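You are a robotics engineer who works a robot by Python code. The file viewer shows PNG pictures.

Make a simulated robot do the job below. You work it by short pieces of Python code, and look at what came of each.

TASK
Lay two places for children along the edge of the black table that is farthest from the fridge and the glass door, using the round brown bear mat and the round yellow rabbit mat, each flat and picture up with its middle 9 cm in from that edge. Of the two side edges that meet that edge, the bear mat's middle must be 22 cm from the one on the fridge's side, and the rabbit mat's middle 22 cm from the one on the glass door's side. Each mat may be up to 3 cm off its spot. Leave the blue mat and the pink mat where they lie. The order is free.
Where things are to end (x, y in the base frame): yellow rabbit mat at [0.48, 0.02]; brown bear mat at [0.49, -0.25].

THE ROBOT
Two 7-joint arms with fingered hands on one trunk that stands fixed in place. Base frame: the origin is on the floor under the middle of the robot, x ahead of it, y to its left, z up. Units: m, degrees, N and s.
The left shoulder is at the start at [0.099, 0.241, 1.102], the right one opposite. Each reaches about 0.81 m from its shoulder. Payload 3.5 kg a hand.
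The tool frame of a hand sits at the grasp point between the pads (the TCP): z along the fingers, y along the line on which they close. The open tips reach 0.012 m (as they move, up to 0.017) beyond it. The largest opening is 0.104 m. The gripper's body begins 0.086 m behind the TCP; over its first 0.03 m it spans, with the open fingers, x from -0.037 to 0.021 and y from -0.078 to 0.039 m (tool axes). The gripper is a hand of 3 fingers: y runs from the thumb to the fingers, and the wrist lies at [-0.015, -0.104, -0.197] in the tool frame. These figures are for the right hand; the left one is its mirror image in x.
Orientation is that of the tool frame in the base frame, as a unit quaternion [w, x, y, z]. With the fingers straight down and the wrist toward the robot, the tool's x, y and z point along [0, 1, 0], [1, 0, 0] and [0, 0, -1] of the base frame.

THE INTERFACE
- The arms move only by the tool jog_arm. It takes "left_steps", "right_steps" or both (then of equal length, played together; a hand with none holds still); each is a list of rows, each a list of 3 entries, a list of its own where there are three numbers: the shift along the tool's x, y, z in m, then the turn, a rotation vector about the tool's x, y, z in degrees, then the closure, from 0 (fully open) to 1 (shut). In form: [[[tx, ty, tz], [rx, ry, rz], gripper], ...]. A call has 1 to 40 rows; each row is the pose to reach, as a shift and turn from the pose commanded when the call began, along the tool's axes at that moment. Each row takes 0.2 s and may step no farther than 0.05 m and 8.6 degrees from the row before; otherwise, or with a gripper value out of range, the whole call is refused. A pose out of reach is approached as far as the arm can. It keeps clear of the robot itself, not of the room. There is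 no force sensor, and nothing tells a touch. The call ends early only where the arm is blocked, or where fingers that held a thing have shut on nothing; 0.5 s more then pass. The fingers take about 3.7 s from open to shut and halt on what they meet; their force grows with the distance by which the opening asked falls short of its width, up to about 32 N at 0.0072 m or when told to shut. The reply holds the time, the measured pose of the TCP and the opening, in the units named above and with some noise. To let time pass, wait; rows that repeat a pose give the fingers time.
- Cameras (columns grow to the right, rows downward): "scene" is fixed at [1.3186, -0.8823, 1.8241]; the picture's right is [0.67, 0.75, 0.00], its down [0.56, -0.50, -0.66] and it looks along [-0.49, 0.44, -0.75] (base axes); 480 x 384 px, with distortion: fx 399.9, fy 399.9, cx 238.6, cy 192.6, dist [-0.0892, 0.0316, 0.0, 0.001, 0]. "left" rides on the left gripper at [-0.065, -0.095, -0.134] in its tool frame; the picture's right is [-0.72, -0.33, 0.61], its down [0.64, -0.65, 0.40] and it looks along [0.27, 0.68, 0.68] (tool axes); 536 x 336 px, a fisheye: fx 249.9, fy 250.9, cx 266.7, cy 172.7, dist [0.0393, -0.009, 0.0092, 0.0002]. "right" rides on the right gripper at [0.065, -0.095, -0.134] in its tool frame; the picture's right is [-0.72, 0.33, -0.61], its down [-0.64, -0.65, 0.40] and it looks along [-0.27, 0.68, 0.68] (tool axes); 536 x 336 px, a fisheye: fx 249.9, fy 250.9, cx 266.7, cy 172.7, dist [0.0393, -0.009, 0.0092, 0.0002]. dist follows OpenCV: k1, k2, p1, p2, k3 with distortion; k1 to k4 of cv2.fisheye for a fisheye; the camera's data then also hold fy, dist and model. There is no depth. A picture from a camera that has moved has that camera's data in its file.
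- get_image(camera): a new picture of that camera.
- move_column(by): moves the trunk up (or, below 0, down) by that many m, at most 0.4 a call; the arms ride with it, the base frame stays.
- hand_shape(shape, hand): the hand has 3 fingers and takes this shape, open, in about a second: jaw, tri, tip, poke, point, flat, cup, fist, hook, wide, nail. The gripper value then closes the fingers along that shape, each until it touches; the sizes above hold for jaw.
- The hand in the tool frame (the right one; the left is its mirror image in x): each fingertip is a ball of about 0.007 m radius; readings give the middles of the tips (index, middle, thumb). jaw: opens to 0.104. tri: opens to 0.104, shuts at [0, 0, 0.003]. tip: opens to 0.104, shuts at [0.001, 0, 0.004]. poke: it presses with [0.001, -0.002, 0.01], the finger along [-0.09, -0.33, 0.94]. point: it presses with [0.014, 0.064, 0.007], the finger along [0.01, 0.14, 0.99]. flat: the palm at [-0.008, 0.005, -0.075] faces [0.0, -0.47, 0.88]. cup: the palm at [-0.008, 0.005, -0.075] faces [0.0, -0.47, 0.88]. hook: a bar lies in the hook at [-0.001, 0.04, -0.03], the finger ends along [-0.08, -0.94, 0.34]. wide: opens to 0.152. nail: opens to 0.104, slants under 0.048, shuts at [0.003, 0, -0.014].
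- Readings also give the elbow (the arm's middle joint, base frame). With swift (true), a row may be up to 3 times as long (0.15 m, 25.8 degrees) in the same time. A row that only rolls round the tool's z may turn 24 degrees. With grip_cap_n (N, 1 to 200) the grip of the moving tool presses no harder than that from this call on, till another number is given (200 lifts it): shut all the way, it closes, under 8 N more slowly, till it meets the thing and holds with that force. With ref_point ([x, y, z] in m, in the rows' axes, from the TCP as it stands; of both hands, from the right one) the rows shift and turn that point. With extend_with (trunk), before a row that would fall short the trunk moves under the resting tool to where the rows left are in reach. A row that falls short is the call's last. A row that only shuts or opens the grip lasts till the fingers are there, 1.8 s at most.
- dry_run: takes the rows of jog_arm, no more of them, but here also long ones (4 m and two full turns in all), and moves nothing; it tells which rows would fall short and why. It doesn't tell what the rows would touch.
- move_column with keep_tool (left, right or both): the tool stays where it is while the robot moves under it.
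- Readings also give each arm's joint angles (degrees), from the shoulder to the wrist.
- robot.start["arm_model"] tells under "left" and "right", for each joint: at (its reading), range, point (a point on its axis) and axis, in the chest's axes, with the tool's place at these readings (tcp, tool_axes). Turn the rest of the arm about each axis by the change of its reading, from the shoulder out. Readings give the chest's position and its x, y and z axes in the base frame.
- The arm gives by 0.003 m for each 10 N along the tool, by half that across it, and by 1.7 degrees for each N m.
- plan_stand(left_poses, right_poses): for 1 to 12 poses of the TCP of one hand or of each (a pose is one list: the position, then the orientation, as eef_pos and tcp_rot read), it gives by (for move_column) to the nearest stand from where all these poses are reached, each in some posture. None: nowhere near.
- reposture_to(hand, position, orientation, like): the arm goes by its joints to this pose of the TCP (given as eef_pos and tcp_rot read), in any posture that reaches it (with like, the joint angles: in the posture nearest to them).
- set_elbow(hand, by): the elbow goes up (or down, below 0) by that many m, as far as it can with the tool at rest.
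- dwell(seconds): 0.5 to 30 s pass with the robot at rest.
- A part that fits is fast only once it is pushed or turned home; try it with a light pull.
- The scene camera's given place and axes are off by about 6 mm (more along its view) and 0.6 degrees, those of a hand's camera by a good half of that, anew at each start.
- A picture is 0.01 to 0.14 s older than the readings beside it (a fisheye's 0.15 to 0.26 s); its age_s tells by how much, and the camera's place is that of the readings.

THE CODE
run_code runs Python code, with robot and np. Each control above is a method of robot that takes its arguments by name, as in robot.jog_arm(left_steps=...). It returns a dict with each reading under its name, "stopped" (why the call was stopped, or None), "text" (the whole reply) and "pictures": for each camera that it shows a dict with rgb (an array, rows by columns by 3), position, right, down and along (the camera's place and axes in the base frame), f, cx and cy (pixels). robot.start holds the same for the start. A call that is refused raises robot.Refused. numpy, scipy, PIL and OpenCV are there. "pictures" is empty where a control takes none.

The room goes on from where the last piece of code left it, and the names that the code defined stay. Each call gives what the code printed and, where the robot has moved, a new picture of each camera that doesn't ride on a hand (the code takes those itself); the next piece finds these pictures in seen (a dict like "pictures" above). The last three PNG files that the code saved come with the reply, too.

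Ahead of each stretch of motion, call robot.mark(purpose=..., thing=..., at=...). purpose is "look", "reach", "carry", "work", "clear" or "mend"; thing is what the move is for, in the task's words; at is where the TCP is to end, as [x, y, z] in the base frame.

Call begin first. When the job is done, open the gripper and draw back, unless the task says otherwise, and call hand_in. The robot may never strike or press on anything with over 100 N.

Request:
begin()

```text
The code runs in /workdir/runs/start0.
time: 0.0
left_eef_pos: [0.5696, 0.0054, 0.9742]
left_tcp_rot: [0.0, 0.707, 0.708, 0.001]
left_finger_gap: 0.104
left_shape: jaw
left_fingertips: [[-0.0055, 0.058, 0.003], [0.0109, 0.0591, 0.004], [0.0006, -0.0594, 0.0015]]
left_joint angles: [93.2, 10.4, -65.0, 95.5, 44.3, -103.8, 68.7]
left_elbow: [0.3986, 0.271, 1.0693]
right_eef_pos: [0.4498, -0.3623, 0.9948]
right_tcp_rot: [0.001, 0.708, 0.707, 0.0]
right_finger_gap: 0.1034
right_shape: jaw
right_fingertips: [[0.006, 0.0584, 0.0031], [-0.0104, 0.0587, 0.0043], [0.0, -0.0595, 0.0023]]
right_joint angles: [22.6, 99.3, 4.9, 130.4, 81.6, -67.6, 44.6]
right_elbow: [0.1169, -0.5394, 1.158]
trunk travel left (down, up): [-0.201, 0.553]
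chest position: [0.0798, 0.0009, 1.1066]
chest axes: [[0.9754, -0.0002, -0.2206], [0.0002, 1.0, 0.0], [0.2206, 0.0, 0.9754]]
at 0 s; pictures: scene
```

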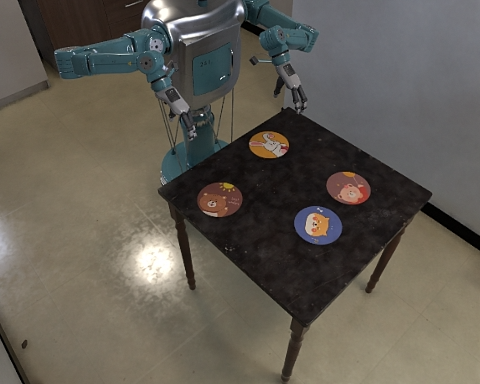

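```python
import cv2, json
from PIL import Image
print(robot.start.keys())
print({k:v for k,v in robot.start.items() if k not in ('pictures','text')})
s=robot.start['pictures']['scene']
print({k:v for k,v in s.items() if k!='rgb'})
Image.fromarray(s['rgb']).resize((1440,1152),Image.LANCZOS).save('scene.png')
for c in ('left','right'):
    r=robot.get_image(camera=c)
    p=r['pictures'][c]
    print({k:v for k,v in p.items() if k!='rgb'})
    globals()['p0_'+c]=p
    Image.fromarray(p['rgb']).resize((1072,672),Image.LANCZOS).save(c+'.png')
```

```text
dict_keys(['stopped', 'text', 'time', 'left_eef_pos', 'left_tcp_rot', 'left_finger_gap', 'left_shape', 'left_fingertips', 'left_joint angles', 'left_elbow', 'right_eef_pos', 'right_tcp_rot', 'right_finger_gap', 'right_shape', 'right_fingertips', 'right_joint angles', 'right_elbow', 'trunk travel left (down, up)', 'chest position', 'chest axes', 'pictures', 'arm_model'])
{'stopped': None, 'time': 0.0, 'left_eef_pos': [0.5696, 0.0054, 0.9742], 'left_tcp_rot': [0.0, 0.707, 0.708, 0.001], 'left_finger_gap': 0.104, 'left_shape': 'jaw', 'left_fingertips': [[-0.0055, 0.058, 0.003], [0.0109, 0.0591, 0.004], [0.0006, -0.0594, 0.0015]], 'left_joint angles': [93.2, 10.4, -65.0, 95.5, 44.3, -103.8, 68.7], 'left_elbow': [0.3986, 0.271, 1.0693], 'right_eef_pos': [0.4498, -0.3623, 0.9948], 'right_tcp_rot': [0.001, 0.708, 0.707, 0.0], 'right_finger_gap': 0.1034, 'right_shape': 'jaw', 'right_fingertips': [[0.006, 0.0584, 0.0031], [-0.0104, 0.0587, 0.0043], [0.0, -0.0595, 0.0023]], 'right_joint angles': [22.6, 99.3, 4.9, 130.4, 81.6, -67.6, 44.6], 'right_elbow': [0.1169, -0.5394, 1.158], 'trunk travel left (down, up)': [-0.201, 0.553], 'chest position': [0.0798, 0.0009, 1.1066], 'chest axes': [[0.9754, -0.0002, -0.2206], [0.0002, 1.0, 0.0],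 [0.2206, 0.0, 0.9754]], 'arm_model': {'left': {'at': [93.15, 10.37, -65.03, 95.49, 44.31, -103.83, 68.73], 'range': [[-66.0, 170.0], [-23.0, 147.0], [-147.0, 147.0], [2.0, 144.0], [-164.0, 164.0], [-115.0, 115.0], [-172.0, 172.0]], 'point': [[0.02, 0.1735, 0.0], [0.02, 0.2405, 0.0], [0.1089, 0.2568, 0.0049], [0.3202, 0.2692, 0.0287], [0.3527, 0.1913, 0.0691], [0.3613, 0.02, 0.1493], [0.4032, 0.02, 0.1137]], 'axis': [[0.0, -1.0, 0.0], [-0.055, 0.0, 0.9985], [-0.9822, -0.18, -0.0541], [0.1258, -0.4152, -0.901], [-0.045, 0.9049, -0.4233], [-0.6023, -0.3626, -0.7111], [-0.7631, 0.0002, 0.6463]], 'slides': [False, False, False, False, False, False, False], 'tcp': [0.5066, 0.0048, -0.0201], 'tool_axes': [[0.0002, 1.0, 0.0], [0.9754, -0.0002, 0.2205], [0.2205, -0.0001, -0.9754]]}, 'right': {'at': [22.64, 99.26, 4.95, 130.37, 81.58, -67.6, 44.61], 'range': [[-66.0, 170.0], [-23.0, 147.0], [-147.0, 147.0], [2.0, 144.0], [-164.0, 164.0], [-115.0, 115.0], [-172.0, 172.0]], 'point': [[0.02, -0.1735, 0.0], [0.02, -0.2405, 0.0], [0.0144, -0.3298, 0.0134], [0.0268, -0.5378, 0.058], [0.1057, -0.5013, 0.0927], [0.2412, -0.3782, 0.1411], [0.2832, -0.3782, 0.1056]], 'axis': [[0.0, -1.0, 0.0], [-0.923, 0.0, -0.3849], [-0.0619, -0.987, 0.1484], [-0.4581, 0.1602, 0.8744], [0.7157, 0.6498, 0.2559], [0.4544, -0.7115, 0.536], [0.7631, 0.0005, -0.6463]], 'slides': [False, False, False, False, False, False, False], 'tcp': [0.3866, -0.363, -0.0282], 'tool_axes': [[-0.0007, 1.0, -0.0001], [0.9754, 0.0007, 0.2205], [0.2205, 0.0001, -0.9754]]}}}
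{'position': array([ 1.3186, -0.8823,  1.8241]), 'right': array([0.6662, 0.7458, 0.    ]), 'down': array([ 0.5602, -0.5004, -0.6602]), 'along': array([-0.4923,  0.4398, -0.7511]), 'f': 399.9, 'cx': 238.6, 'cy': 192.6, 'fy': 399.9, 'dist': array([-0.0892,  0.0316,  0.    ,  0.001 ,  0.    ]), 'model': 'radial', 'age_s': 0.03}
{'position': array([ 0.475 , -0.0613,  1.1092]), 'right': array([-0.3262, -0.7196, -0.613 ]), 'down': array([-0.6528,  0.6405, -0.4045]), 'along': array([ 0.6837,  0.2682, -0.6787]), 'f': 249.9, 'cx': 266.7, 'cy': 172.7, 'fy': 250.9, 'dist': array([ 0.0393, -0.009 ,  0.0092,  0.0002]), 'model': 'fisheye', 'age_s': 0.177}
{'position': array([ 0.3559, -0.2981,  1.1273]), 'right': array([ 0.3262, -0.7194,  0.6132]), 'down': array([-0.6529, -0.6406, -0.4043]), 'along': array([ 0.6836, -0.2685, -0.6787]), 'f': 249.9, 'cx': 266.7, 'cy': 172.7, 'fy': 250.9, 'dist': array([ 0.0393, -0.009 ,  0.0092,  0.0002]), 'model': 'fisheye', 'age_s': 0.225}
at 0 s; pictures: scene.png, left.png, right.png
```

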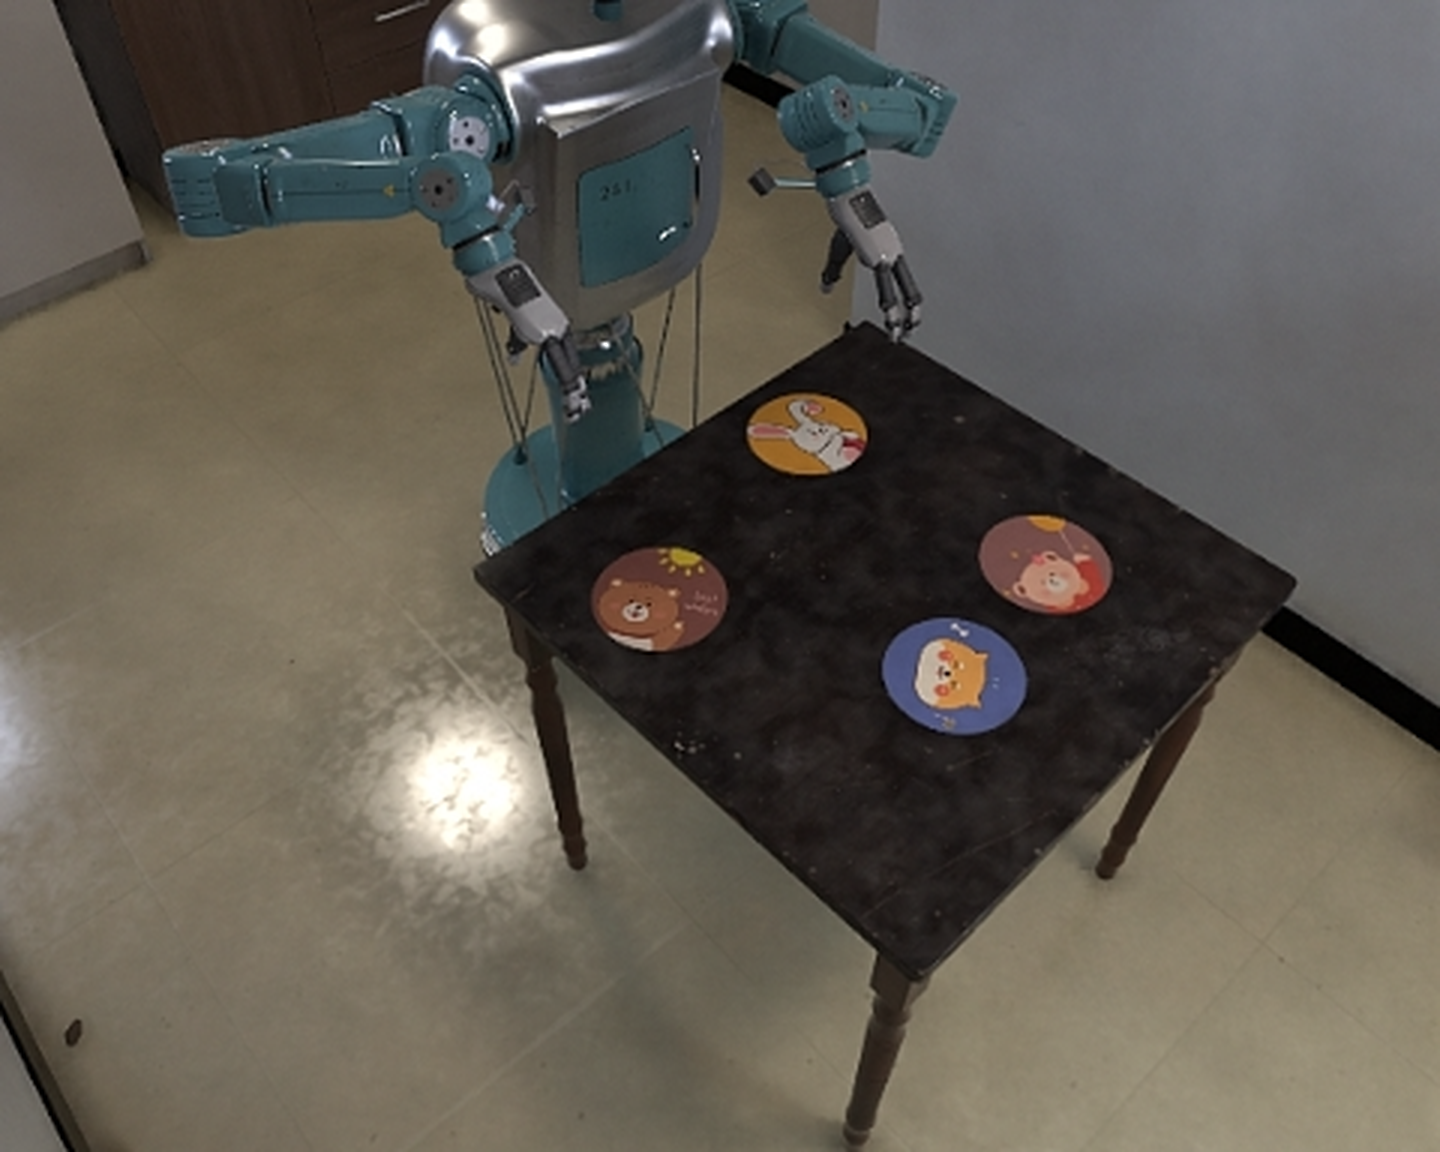

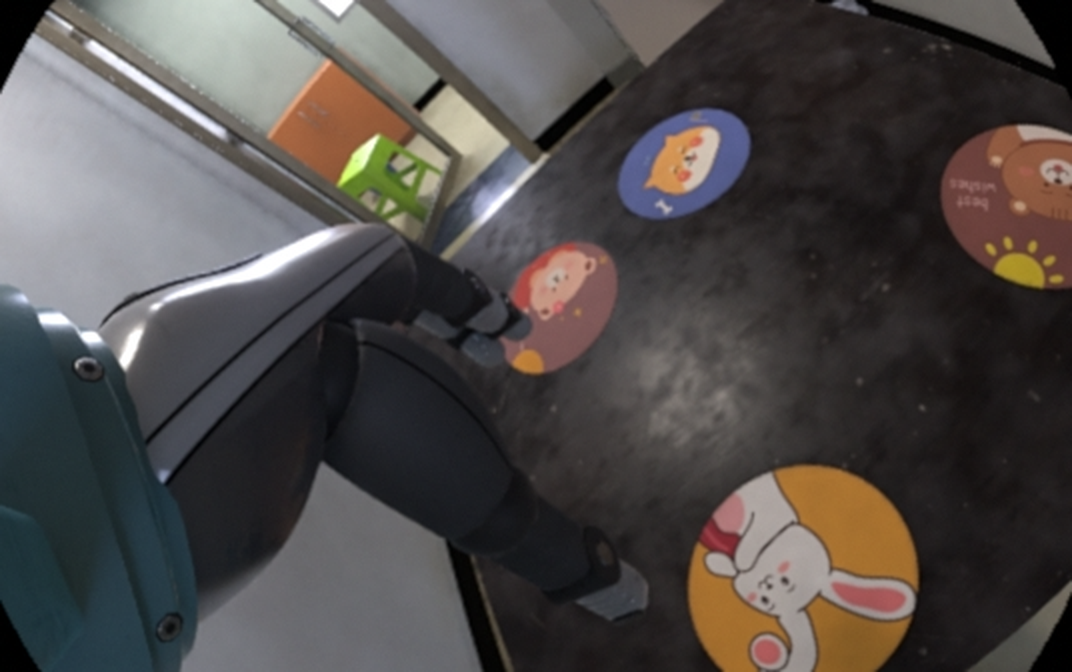

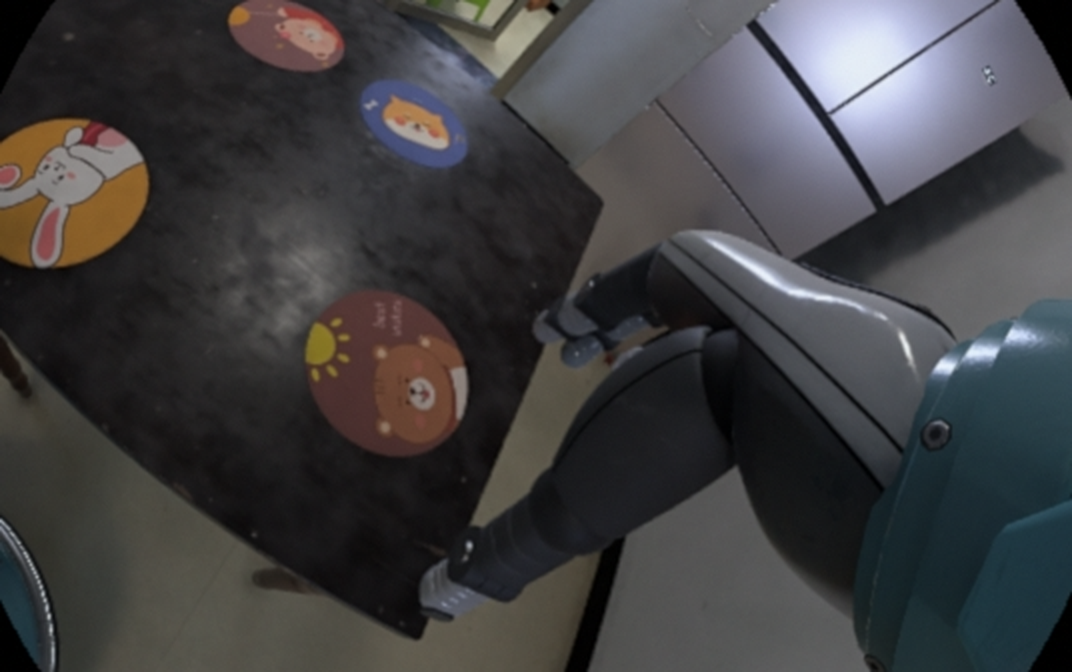

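```python
from scipy.optimize import least_squares
from scipy.spatial.transform import Rotation as Rot
def K(p): return np.array([[p['f'],0,p['cx']],[0,p['fy'],p['cy']],[0,0,1.]])
def rays(p,uv):
    uv=np.asarray(uv,float).reshape(-1,1,2)
    if p['model']=='fisheye': n=cv2.fisheye.undistortPoints(uv,K(p),np.asarray(p['dist'],float))
    else: n=cv2.undistortPoints(uv,K(p),np.asarray(p['dist'],float))
    n=n.reshape(-1,2)
    d=n[:,:1]*np.array(p['right'])+n[:,1:]*np.array(p['down'])+np.array(p['along'])
    return d/np.linalg.norm(d,axis=1,keepdims=True)
def onz(p,uv,z):
    d=rays(p,uv);o=np.array(p['position'])
    return o+d*((z-o[2])/d[:,2:3])
def proj(p,P):
    P=np.asarray(P,float).reshape(-1,3)-p['position']
    c=np.stack([P@p['right'],P@p['down'],P@p['along']],1)
    if p['model']=='fisheye': uv,_=cv2.fisheye.projectPoints(c.reshape(-1,1,3),np.zeros(3),np.zeros(3),K(p),np.asarray(p['dist'],float))
    else: uv,_=cv2.projectPoints(c,np.zeros(3),np.zeros(3),K(p),np.asarray(p['dist'],float))
    return uv.reshape(-1,2)
def tri(obs):
    A=np.zeros((3,3));b=np.zeros(3)
    for p,uv in obs:
        d=rays(p,uv)[0];M=np.eye(3)-np.outer(d,d);A+=M;b+=M@p['position']
    X=np.linalg.solve(A,b)
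    return X,[np.round(proj(p,X)[0]-uv,1) for p,uv in obs]
S=s;L=p0_left;R=p0_right
f3=lambda u,v:np.array([(u+.5)/3-.5,(v+.5)/3-.5]);f2=lambda u,v:np.array([(u+.5)/2-.5,(v+.5)/2-.5])
print('bear nose',tri([(S,f3(636,607)),(L,f2(1058,176)),(R,f2(414,393))]))
print('rabbit nose',tri([(S,f3(820,431)),(L,f2(769,585)),(R,f2(57,168))]))
print('dog nose',tri([(S,f3(946,673)),(L,f2(692,159)),(R,f2(416,124))]))
print('corner near right',tri([(S,f3(475,571)),(R,f2(420,638))]))
print('corner far right',tri([(S,f3(918,974)),(R,f2(603,203))]))
def top(p,z,x0=0.3,x1=1.25,y0=-0.55,y1=0.35,res=0.001):
    xs=np.arange(x1,x0,-res);ys=np.arange(y1,y0,-res)
    X,Y=np.meshgrid(xs,ys,indexing='ij')
    uv=proj(p,np.stack([X.ravel(),Y.ravel(),np.full(X.size,z)],1)).reshape(*X.shape,2).astype(np.float32)
    return cv2.remap(p['rgb'],uv[...,0],uv[...,1],cv2.INTER_CUBIC)
```

```text
bear nose (array([ 0.58911289, -0.36118039,  0.75955338]), [array([-1.1,  0.2]), array([0.1, 1.1]), array([ 0.1, -2.3])])
rabbit nose (array([0.51715884, 0.007623  , 0.7576309 ]), [array([-1.7,  1.4]), array([-2.4,  1.2]), array([-0.5, -3.4])])
dog nose (array([ 0.88859358, -0.16883035,  0.75478431]), [array([-2.7,  1. ]), array([-3.8,  1. ]), array([ 0.4, -0.6])])
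corner near right (array([ 0.41413207, -0.46603927,  0.75579419]), [array([-0.7, -0.1]), array([-0.7, -1.4])])
corner far right (array([ 1.10356597, -0.44274548,  0.74574129]), [array([-1.2,  0.7]), array([-0.4, -1.1])])
at 0 s; pictures: none, as the robot has not moved
```

```python
ZT=0.755
ims=[]
for p in (S,L,R):
    im=top(p,ZT).copy()
    for (x,y) in ((0.48,0.02),(0.49,-0.25)):
        c=(int((0.35-y)*1000),int((1.25-x)*1000))
        cv2.circle(im,c,30,(0,255,0),1);cv2.circle(im,c,2,(0,255,0),-1)
    ims.append(im)
for i,im in enumerate(ims): Image.fromarray(im).save(f'top{i}.png')
print(onz(S,[f3(475,571),f3(918,974),f3(1297,579),f3(866,320)],ZT))
```

```text
[[ 0.41555424 -0.46411104  0.755     ]
 [ 1.10648115 -0.44252415  0.755     ]
 [ 1.08518996  0.26637535  0.755     ]
 [ 0.38561156  0.24583107  0.755     ]]
at 0 s; pictures: top0.png, top1.png, top2.png
```

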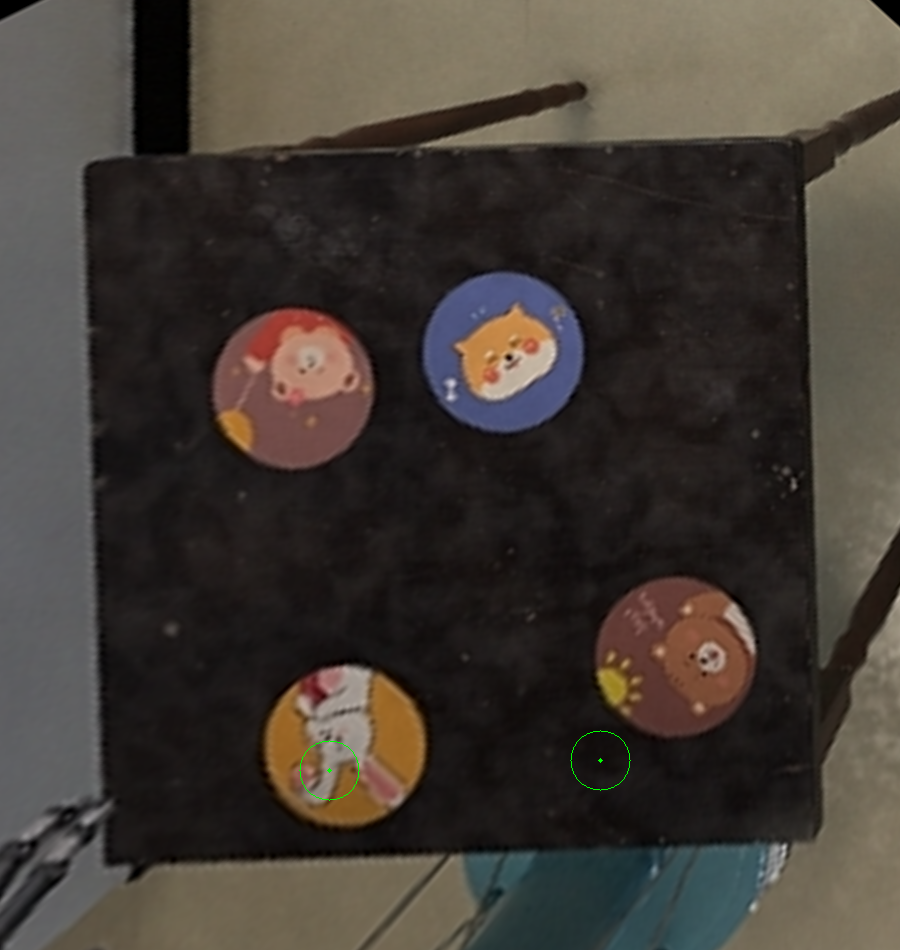

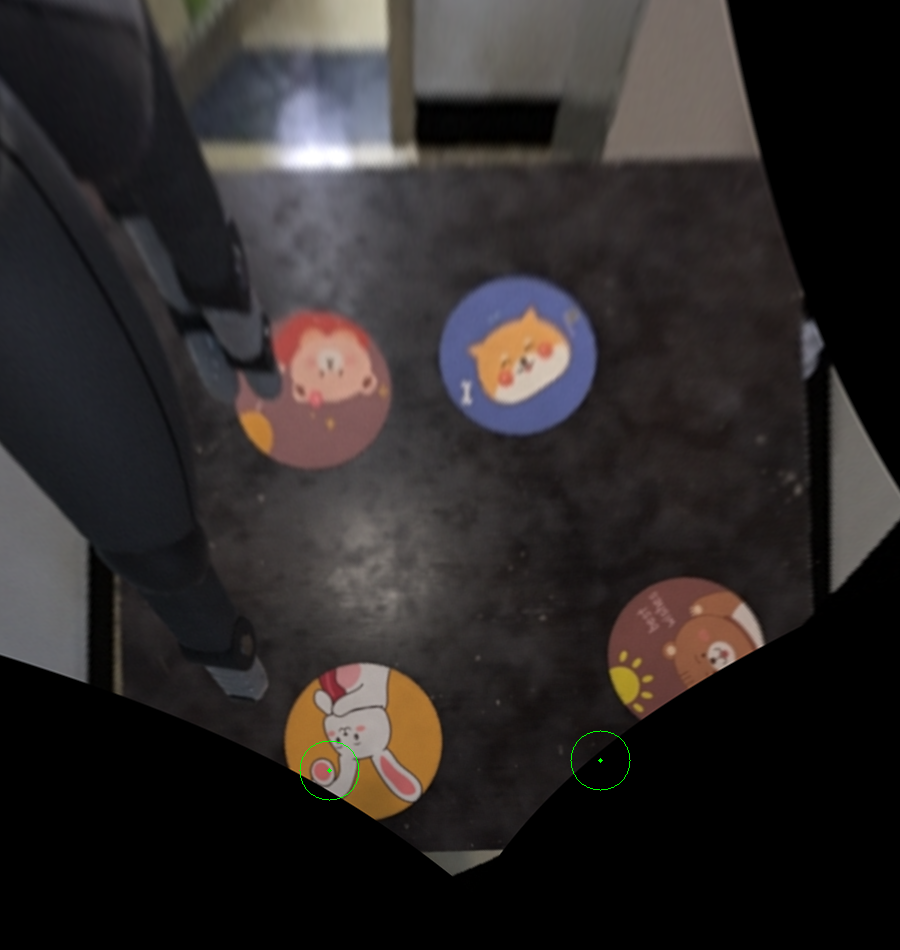

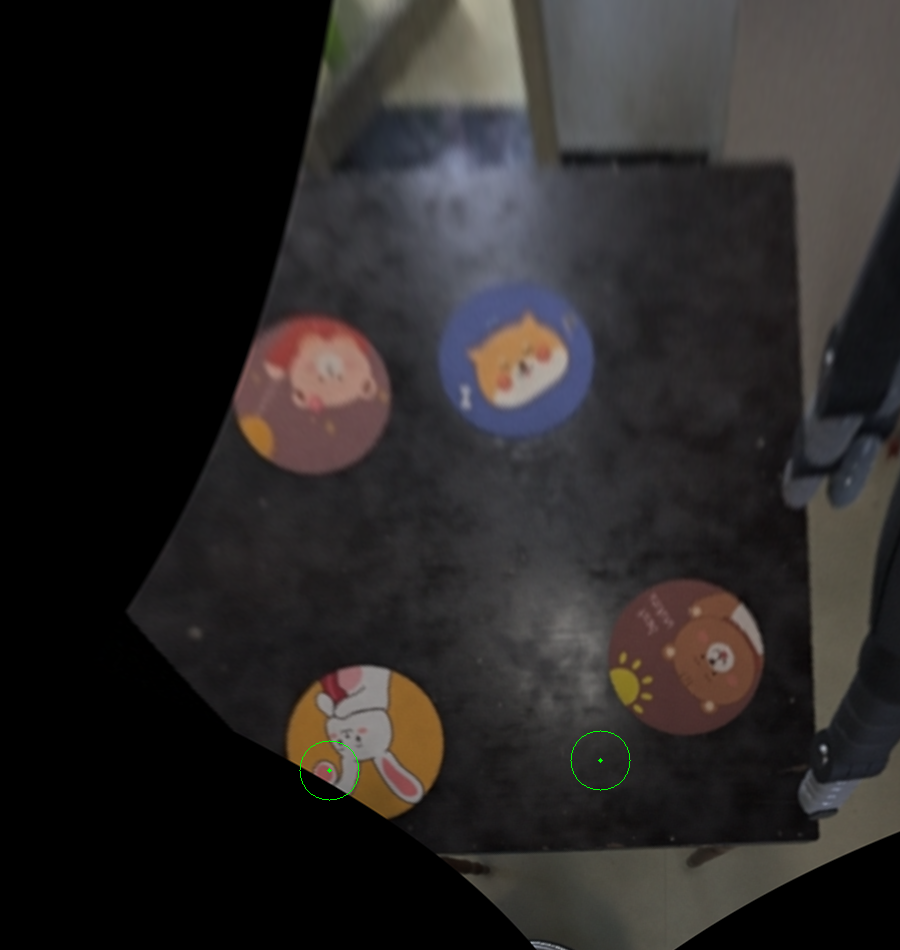

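```python
from scipy.ndimage import map_coordinates, gaussian_filter1d
def rim(p,c,z,r=0.079,w=0.014,n=120):
    # edge points (pixels) of a mat, by radial search about c
    img=p['rgb'].astype(float); H,W=img.shape[:2]
    out=[]
    rs=np.arange(r-w,r+w,0.00025)
    for a in np.linspace(0,2*np.pi,n,endpoint=False):
        P=np.stack([c[0]+rs*np.cos(a),c[1]+rs*np.sin(a),np.full(len(rs),z)],1)
        uv=proj(p,P)
        if uv.min()<1 or uv[:,0].max()>W-2 or uv[:,1].max()>H-2: continue
        v=np.stack([map_coordinates(img[...,k],[uv[:,1],uv[:,0]],order=1) for k in range(3)],1)
        v=(v/255)**2.2
        bg=v[-12:].mean(0)
        d=np.linalg.norm(v-bg,axis=1)
        g=-gaussian_filter1d(d,3,order=1)
        i=np.argmax(g)
        if 4<i<len(rs)-5: out.append(uv[i])
    return np.array(out)
def fitc(p,uv,z,c0,r=None):
    P=onz(p,uv,z)[:,:2]
    f=lambda q:np.linalg.norm(P-q[:2],axis=1)-(q[2] if r is None else r)
    o=least_squares(f,[*c0,0.079],loss='cauchy',f_scale=0.0007)
    return o.x,np.abs(f(o.x))<0.0018
px=lambda u,v:(1.25-v/1000,0.35-u/1000)
init={'S':dict(rab=px(345,745),bear=px(677,656),blue=px(503,352),pink=px(294,388)),
      'L':dict(rab=px(364,741),bear=px(686,656),blue=px(518,356),pink=px(313,389)),
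      'R':dict(rab=px(365,743),bear=px(686,657),blue=px(517,359),pink=px(313,394))}
cams={'S':S,'L':L,'R':R};E={}
for k,p in cams.items():
    for m,c in init[k].items():
        uv=rim(p,c,ZT);q,ok=fitc(p,uv,ZT,c);E[k,m]=uv[ok];print(k,m,q.round(4),ok.sum(),len(uv))
def pert(p,d):
    q=dict(p);Rm=Rot.from_rotvec(d[3:]).as_matrix()
    q['position']=p['position']+d[:3]
    for a in('right','down','along'):q[a]=Rm@p[a]
    return q
names=['rab','bear','blue','pink']
def res(x):
    z,r=x[0],x[1];C=x[2:10].reshape(4,2);D=x[10:].reshape(3,6);o=[]
    for i,k in enumerate('SLR'):
        p=pert(cams[k],D[i])
        for j,m in enumerate(names):
            P=onz(p,E[k,m],z)[:,:2]
            o.append((np.linalg.norm(P-C[j],axis=1)-r)/0.002)
        sp,sa=(0.006,np.radians(.6)) if k=='S' else (0.003,np.radians(.33))
        o+= [D[i,:3]/sp,D[i,3:]/sa]
    return np.concatenate(o)
x0=np.r_[ZT,0.079,np.array([init['R'][m] for m in names]).ravel(),np.zeros(18)]
o=least_squares(res,x0,x_scale=0.001)
sd=np.sqrt(np.diag(np.linalg.inv(o.jac.T@o.jac)))
print(o.x[:10].round(4),sd[:10].round(4));print(o.x[10:].reshape(3,6).round(4))
DS,DL,DR=o.x[10:].reshape(3,6);zb=o.x[0]
print(onz(pert(S,DS),[f3(475,571),f3(918,974),f3(1297,579),f3(866,320)],zb-0.002))
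print(onz(pert(R,DR),[f2(420,638),f2(603,203)],zb-0.002))
Image.fromarray(R['rgb'][130:245,140:250]).resize((990,1035),Image.BICUBIC).save('z1.png')
Image.fromarray(L['rgb'][220:336,335:470]).resize((1080,928),Image.BICUBIC).save('z2.png')
```

```text
S rab [0.5044 0.0054 0.0783] 106 120
S bear [ 0.5937 -0.3255  0.0784] 89 120
S blue [ 0.8984 -0.153   0.0789] 113 120
S pink [0.8618 0.0573 0.0786] 105 120
L rab [ 0.5084 -0.013   0.0779] 82 88
L bear [ 0.5948 -0.3356  0.0773] 61 70
L blue [ 0.8942 -0.1673  0.0772] 113 119
L pink [0.8596 0.0377 0.0771] 85 119
R rab [ 0.5065 -0.015   0.0771] 78 83
R bear [ 0.593  -0.3352  0.0768] 92 119
R blue [ 0.8912 -0.1656  0.0763] 91 120
R pink [0.8547 0.0378 0.0767] 88 92
[ 0.7522  0.0778  0.51   -0.0131  0.5972 -0.3383  0.8997 -0.1675  0.8636
  0.0391] [0.0029 0.0004 0.0022 0.0024 0.0021 0.0021 0.0027 0.0025 0.0028 0.0028]
[[-0.0007  0.0017 -0.0066 -0.008  -0.0002  0.0027]
 [ 0.0001  0.0005 -0.0009 -0.0022 -0.0028  0.0022]
 [ 0.0001 -0.0009  0.0026 -0.0016 -0.0007 -0.0042]]
[[ 0.41829027 -0.47541709  0.75018029]
 [ 1.1058104  -0.45211674  0.75018029]
 [ 1.08397627  0.24721575  0.75018029]
 [ 0.39153309  0.22507872  0.75018029]]
[[ 0.41354884 -0.47381331  0.75018029]
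 [ 1.09746776 -0.45001581  0.75018029]]
at 0 s; pictures: z1.png, z2.png
```

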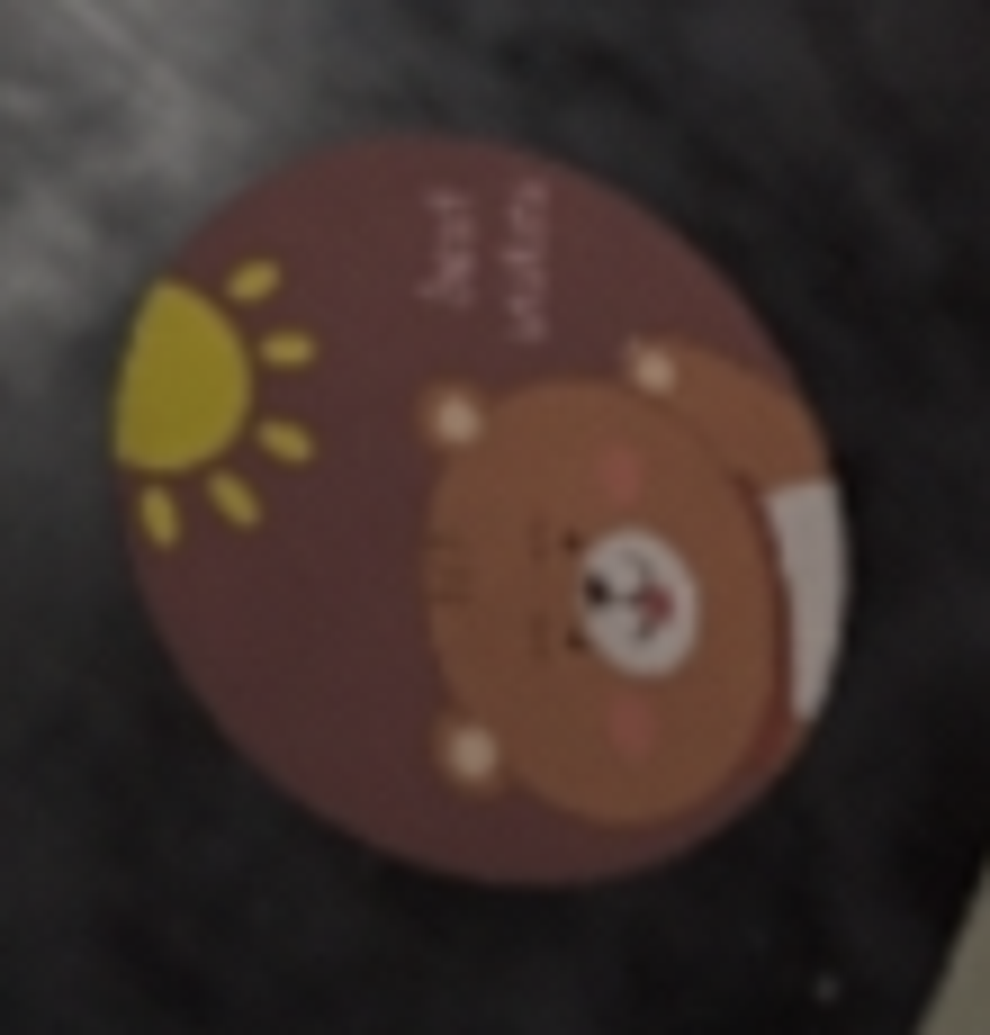

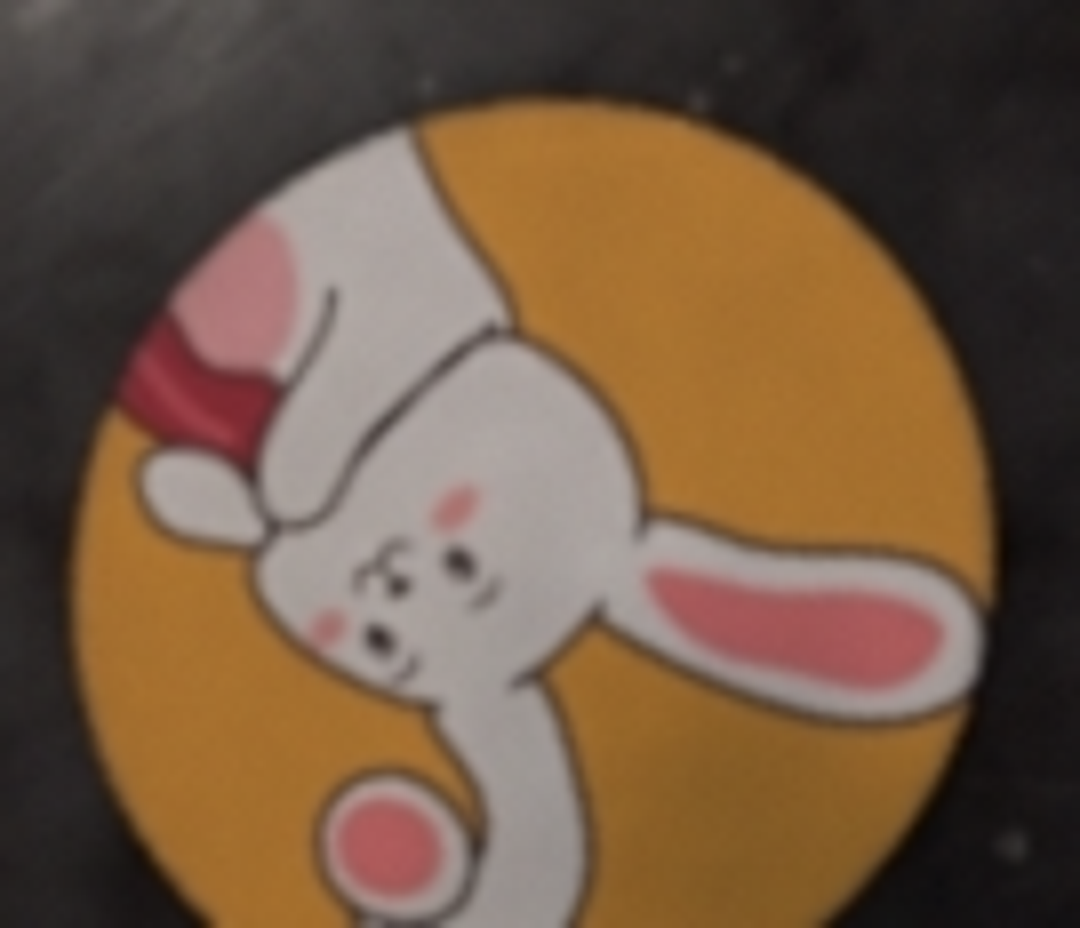

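```python
R0=np.array([[0,1,0],[1,0,0],[0,0,-1.]]).T
def qR(q): return Rot.from_quat([q[1],q[2],q[3],q[0]]).as_matrix()
cmd={h:np.array(robot.start[h+'_eef_pos']) for h in('left','right')}
def rows(h,pts,g=0.0):
    gs=np.broadcast_to(g,len(pts))
    return [[(R0.T@(np.array(p)-cmd[h])).tolist(),[0,0,0],float(gg)] for p,gg in zip(pts,gs)]
print(robot.dry_run(left_steps=rows('left',[[0.51,-0.013,0.80],[0.51,-0.013,0.757],[0.483,0.017,0.757],[0.483,0.017,0.9]]))['text'])
print(robot.dry_run(right_steps=rows('right',[[0.596,-0.337,0.80],[0.596,-0.337,0.757],[0.492,-0.248,0.757],[0.47,-0.28,0.9]]))['text'])
```

```text
every row is in reach
left fingertips at the last pose, as now bent (base frame): [[0.541, 0.01, 0.898], [0.542, 0.027, 0.897], [0.424, 0.016, 0.899]]
every row is in reach
right fingertips at the last pose, as now bent (base frame): [[0.528, -0.275, 0.896], [0.529, -0.292, 0.895], [0.411, -0.281, 0.897]]
at 0 s; pictures: scene
```

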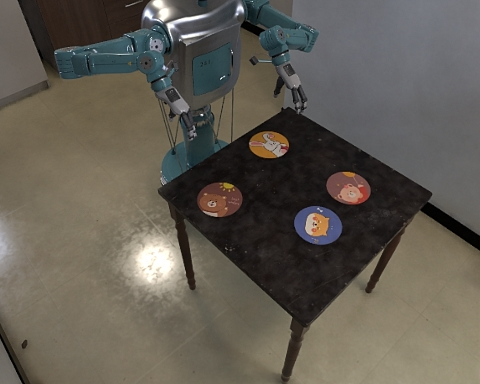

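```python
def ease(n): 
    t=np.arange(1,n+1)/n; return 0.5-0.5*np.cos(np.pi*t)
def go(h,pts,g):
    r=robot.jog_arm(**{h+'_steps':rows(h,pts,g)})
    cmd[h]=np.array(pts[-1],float)
    print('stopped',r['stopped'],'cmd',cmd[h].round(4),'meas',r[h+'_eef_pos'],r[h+'_tcp_rot'],r[h+'_finger_gap'],r[h+'_fingertips'],'t',r['time'])
    return r
def bez(a,b,c,n):
    t=ease(n)[:,None];a,b,c=map(np.array,(a,b,c))
    return (1-t)**2*a+2*t*(1-t)*b+t*t*c
tgt=[0.596,-0.337,0.782]
pts=bez(cmd['right'],[0.596,-0.337,0.92],tgt,12)
print(np.linalg.norm(np.diff(pts,axis=0),axis=1).max())
robot.mark(purpose='reach',thing='brown bear mat',at=[0.596,-0.337,0.763])
r=go('right',pts,0.2*ease(12))
R1=robot.get_image(camera='right')['pictures']['right']
Image.fromarray(R1['rgb']).resize((1072,672),Image.LANCZOS).save('right.png')
```

```text
0.034226523259186285
stopped None cmd [ 0.596 -0.337  0.782] meas [0.5944, -0.3376, 0.78] [0.001, 0.708, 0.707, 0.0] 0.0833 [[0.0056, 0.0483, 0.0037], [-0.0107, 0.0484, 0.0035], [0.0001, -0.0502, 0.0029]] t 2.9
at 3 s; pictures: scene, right.png
```

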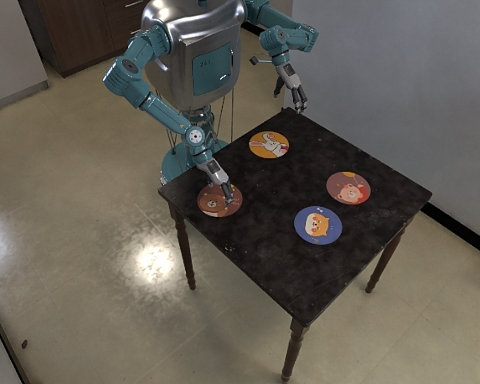

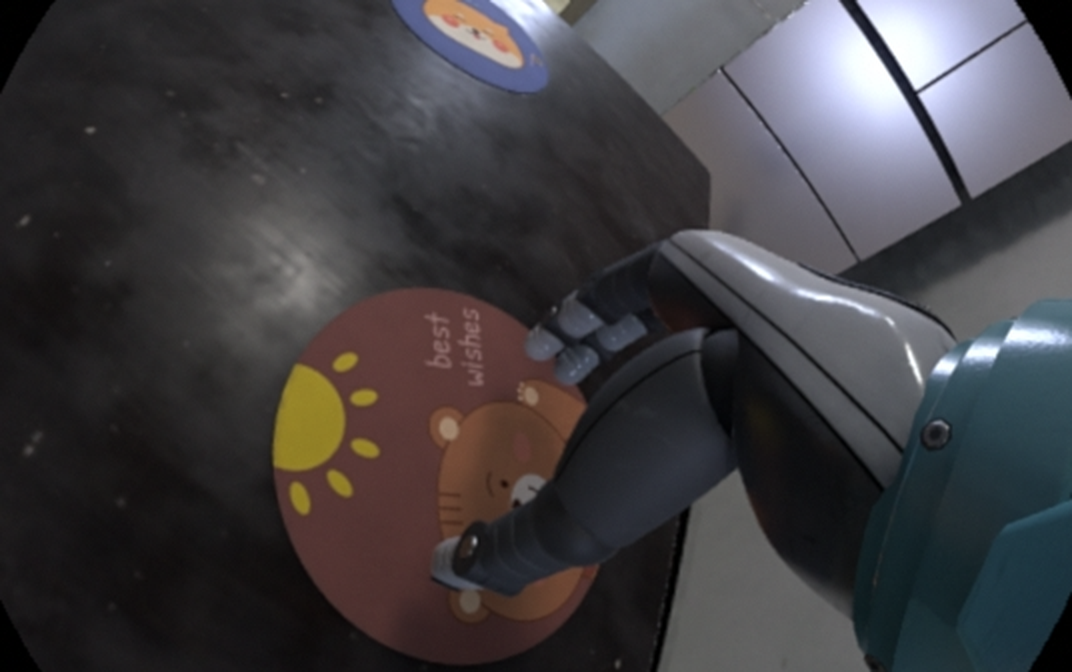

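```python
rr=robot.get_image(camera='right');R1=rr['pictures']['right'];print(rr['text'])
p=pert(R1,DR);uv=rim(p,(0.597,-0.338),zb);q,ok=fitc(p,uv,zb,(0.597,-0.338));print(q,ok.sum());E1=uv[ok]
def res2(x):
    P=onz(pert(R1,x[22:28]),E1,x[0])[:,:2]
    return np.r_[res(x),(np.linalg.norm(P-x[4:6],axis=1)-x[1])/0.0012]
o2=least_squares(res2,o.x,x_scale=0.001)
print(o2.x[:10].round(4),np.sqrt(np.diag(np.linalg.inv(o2.jac.T@o2.jac)))[:10].round(4));print(o2.x[10:].reshape(3,6).round(4))
```

```text
taken
[ 0.59726255 -0.33699487  0.07711911] 49
[ 0.7498  0.0782  0.5095 -0.0117  0.5978 -0.3384  0.9014 -0.1663  0.8648
  0.0414] [0.0023 0.0002 0.0021 0.0022 0.002  0.0021 0.0023 0.0022 0.0024 0.0023]
[[ 0.004  -0.0003 -0.004  -0.0076 -0.0004  0.0043]
 [-0.0004  0.0016 -0.0014 -0.0022 -0.0025  0.0039]
 [-0.0006 -0.0015  0.0024 -0.0015 -0.0002 -0.0021]]
at 3 s; pictures: none, as the robot has not moved
```

```python
DS,DL,DR=o2.x[10:].reshape(3,6);zb=o2.x[0];RM=o2.x[1]
print('cam z drop',R['position']-R1['position'])
a=cmd['right'].copy();b=np.array([0.597,-0.337,0.761])
r=go('right',a+(b-a)*ease(5)[:,None],0.2)
R2=robot.get_image(camera='right')['pictures']['right']
print(R1['position']-R2['position'])
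Image.fromarray(R2['rgb']).resize((1072,672),Image.LANCZOS).save('right.png')
```

```text
cam z drop [-0.1466 -0.026   0.2129]
stopped None cmd [ 0.597 -0.337  0.761] meas [0.5963, -0.3387, 0.7603] [0.001, 0.708, 0.707, 0.001] 0.0832 [[0.0056, 0.0483, 0.0037], [-0.0107, 0.0484, 0.0035], [0.0001, -0.0502, 0.0029]] t 4.2
[-0.0013  0.0014  0.0207]
at 4 s; pictures: scene, right.png
```

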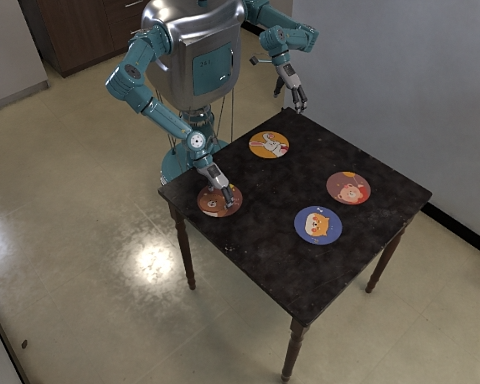

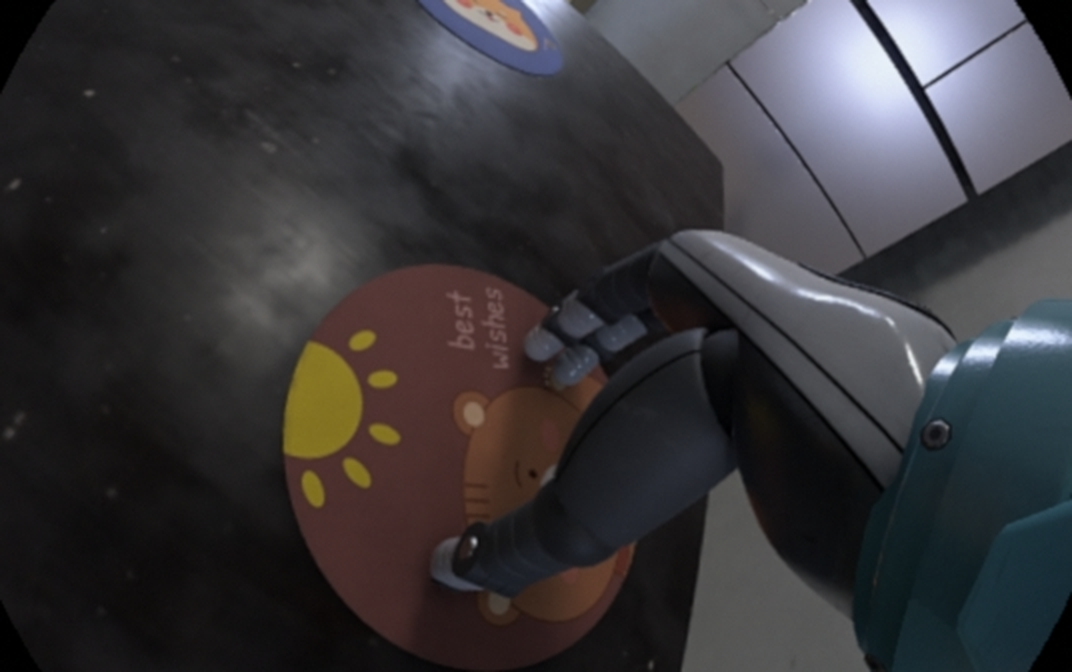

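```python
def campos(h,n=6):
    ps=[robot.get_image(camera=h)['pictures'][h] for _ in range(n)]
    P=np.array([p['position'] for p in ps]);print('cam',P.mean(0).round(4),P.std(0).round(4),np.mean([p['along'] for p in ps],0).round(4));return ps[-1]
campos('right')
a=cmd['right'].copy();b=np.array([0.597,-0.337,0.758])
r=go('right',a+(b-a)*ease(2)[:,None],0.2)
R3=campos('right')
Image.fromarray(R3['rgb']).resize((1072,672),Image.LANCZOS).save('right.png')
```

```text
cam [ 0.5038 -0.2735  0.8937] [0. 0. 0.] [ 0.685  -0.268  -0.6775]
stopped None cmd [ 0.597 -0.337  0.758] meas [0.5972, -0.337, 0.7591] [0.002, 0.707, 0.707, 0.002] 0.0827 [[0.0056, 0.0483, 0.0037], [-0.0107, 0.0481, 0.0035], [0.0001, -0.0502, 0.0029]] t 4.8
cam [ 0.5038 -0.2724  0.8921] [0. 0. 0.] [ 0.689  -0.2689 -0.673 ]
at 5 s; pictures: scene, right.png
```

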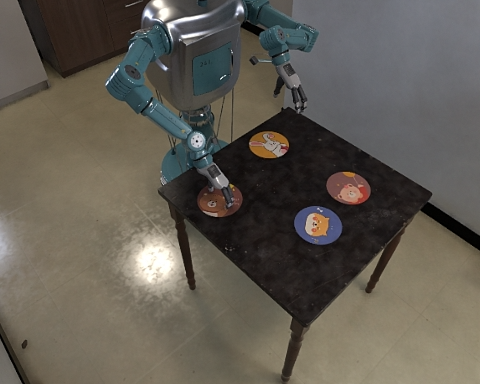

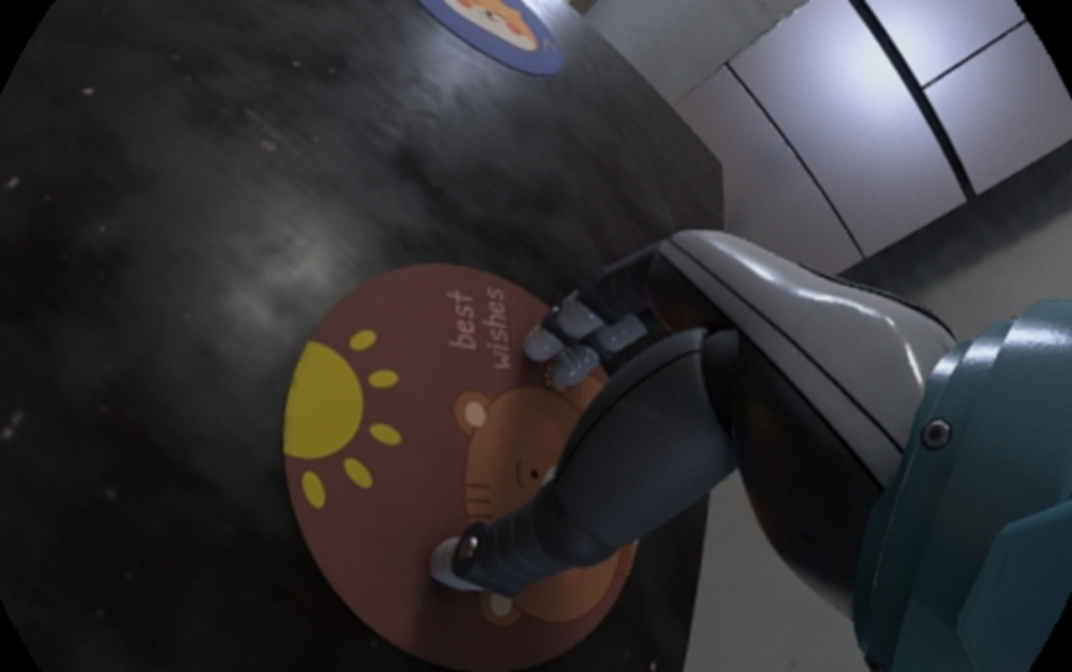

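```python
goalB=np.array([0.492,-0.247,0.7573])
robot.mark(purpose='carry',thing='brown bear mat',at=[0.492,-0.247,0.759])
a=cmd['right'].copy();b=a+(goalB-a)*0.2;b[2]=0.7573
r=go('right',a+(b-a)*ease(5)[:,None],0.2)
R4=campos('right',1)
def findmat(p,D,c):
    p=pert(p,D)
    for _ in range(2):
        uv=rim(p,c,zb);q,ok=fitc(p,uv,zb,c);c=q[:2]
    return q.round(4),int(ok.sum())
print(findmat(R4,DR,b[:2]))
Image.fromarray(R4['rgb']).resize((1072,672),Image.LANCZOS).save('right.png')
```

```text
stopped None cmd [ 0.576  -0.319   0.7573] meas [0.5779, -0.3208, 0.7587] [0.004, 0.707, 0.707, 0.003] 0.084 [[0.0056, 0.0483, 0.0037], [-0.0113, 0.0502, 0.0036], [0.0001, -0.0502, 0.0029]] t 6.2
cam [ 0.4817 -0.2565  0.8912] [0. 0. 0.] [ 0.6918 -0.2702 -0.6696]
(array([ 0.5727, -0.3222,  0.0788]), 19)
at 6 s; pictures: scene, right.png
```

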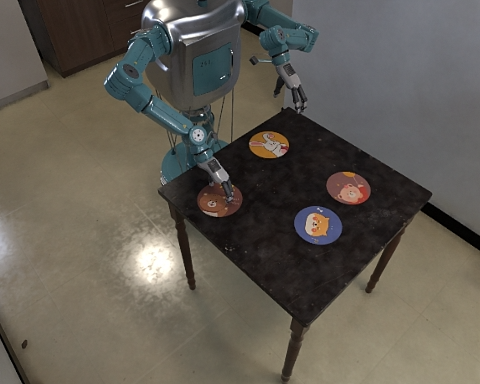

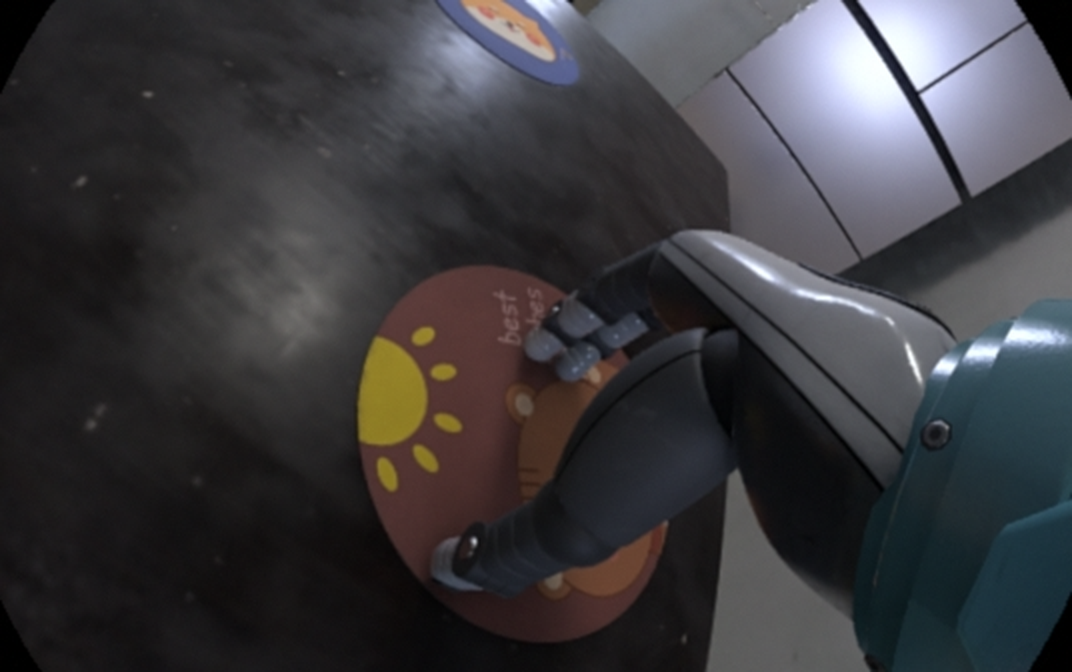

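```python
for P_ in (R1,R2,R3,R4):
    M=np.stack([P_['right'],P_['down'],P_['along']],1);M0=np.stack([R1['right'],R1['down'],R1['along']],1)
    print(findmat(P_,DR,(0.597,-0.338)),P_['position'],np.degrees(Rot.from_matrix(M@M0.T).as_rotvec()).round(2))
print(r['text'])
im=np.hstack([P_['rgb'][125:315,195:345] for P_ in (R2,R3,R4)])
Image.fromarray(np.clip(im*1.6,0,255).astype(np.uint8)).resize((1800,760),Image.BICUBIC).save('z1.png')
Image.fromarray(seen['scene']['rgb'][140:230,175:265]).resize((900,900),Image.BICUBIC).save('z2.png')
```

```text
(array([ 0.5979, -0.338 ,  0.078 ]), 53) [ 0.5025 -0.2721  0.9144] [ 0.  0. -0.]
(array([ 0.5987, -0.3392,  0.0778]), 57) [ 0.5038 -0.2735  0.8937] [-0.04 -0.12 -0.02]
(array([ 0.5994, -0.3384,  0.078 ]), 57) [ 0.5038 -0.2724  0.8921] [-0.1  -0.48 -0.04]
(array([ 0.5962, -0.3392,  0.0783]), 62) [ 0.4817 -0.2565  0.8912] [-0.15 -0.74 -0.1 ]
time: 6.2
left_eef_pos: [0.5693, 0.0056, 0.9745]
left_tcp_rot: [0.0, 0.707, 0.708, 0.001]
left_finger_gap: 0.104
left_shape: jaw
left_fingertips: [[-0.0055, 0.058, 0.003], [0.0109, 0.0591, 0.004], [0.0006, -0.0594, 0.0015]]
left_joint angles: [93.3, 10.3, -65.0, 95.5, 44.4, -103.9, 68.7]
left_elbow: [0.3986, 0.271, 1.0693]
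right_eef_pos: [0.5779, -0.3208, 0.7587]
right_tcp_rot: [0.004, 0.707, 0.707, 0.003]
right_finger_gap: 0.084
right_shape: jaw
right_fingertips: [[0.0056, 0.0483, 0.0037], [-0.0113, 0.0502, 0.0036], [0.0001, -0.0502, 0.0029]]
right_joint angles: [-59.6, 130.5, 34.7, 101.5, 38.7, -31.1, 89.8]
right_elbow: [0.3061, -0.4598, 1.1419]
right joints allow a turn about the tool's z of: [60.0, -80.0]
trunk travel left (down, up): [-0.201, 0.553]
chest position: [0.0795, 0.002, 1.1058]
chest axes: [[0.9753, 0.0, -0.2209], [0.0, 1.0, -0.0002], [0.2209, 0.0002, 0.9753]]
at 6 s; pictures: z1.png, z2.png
```

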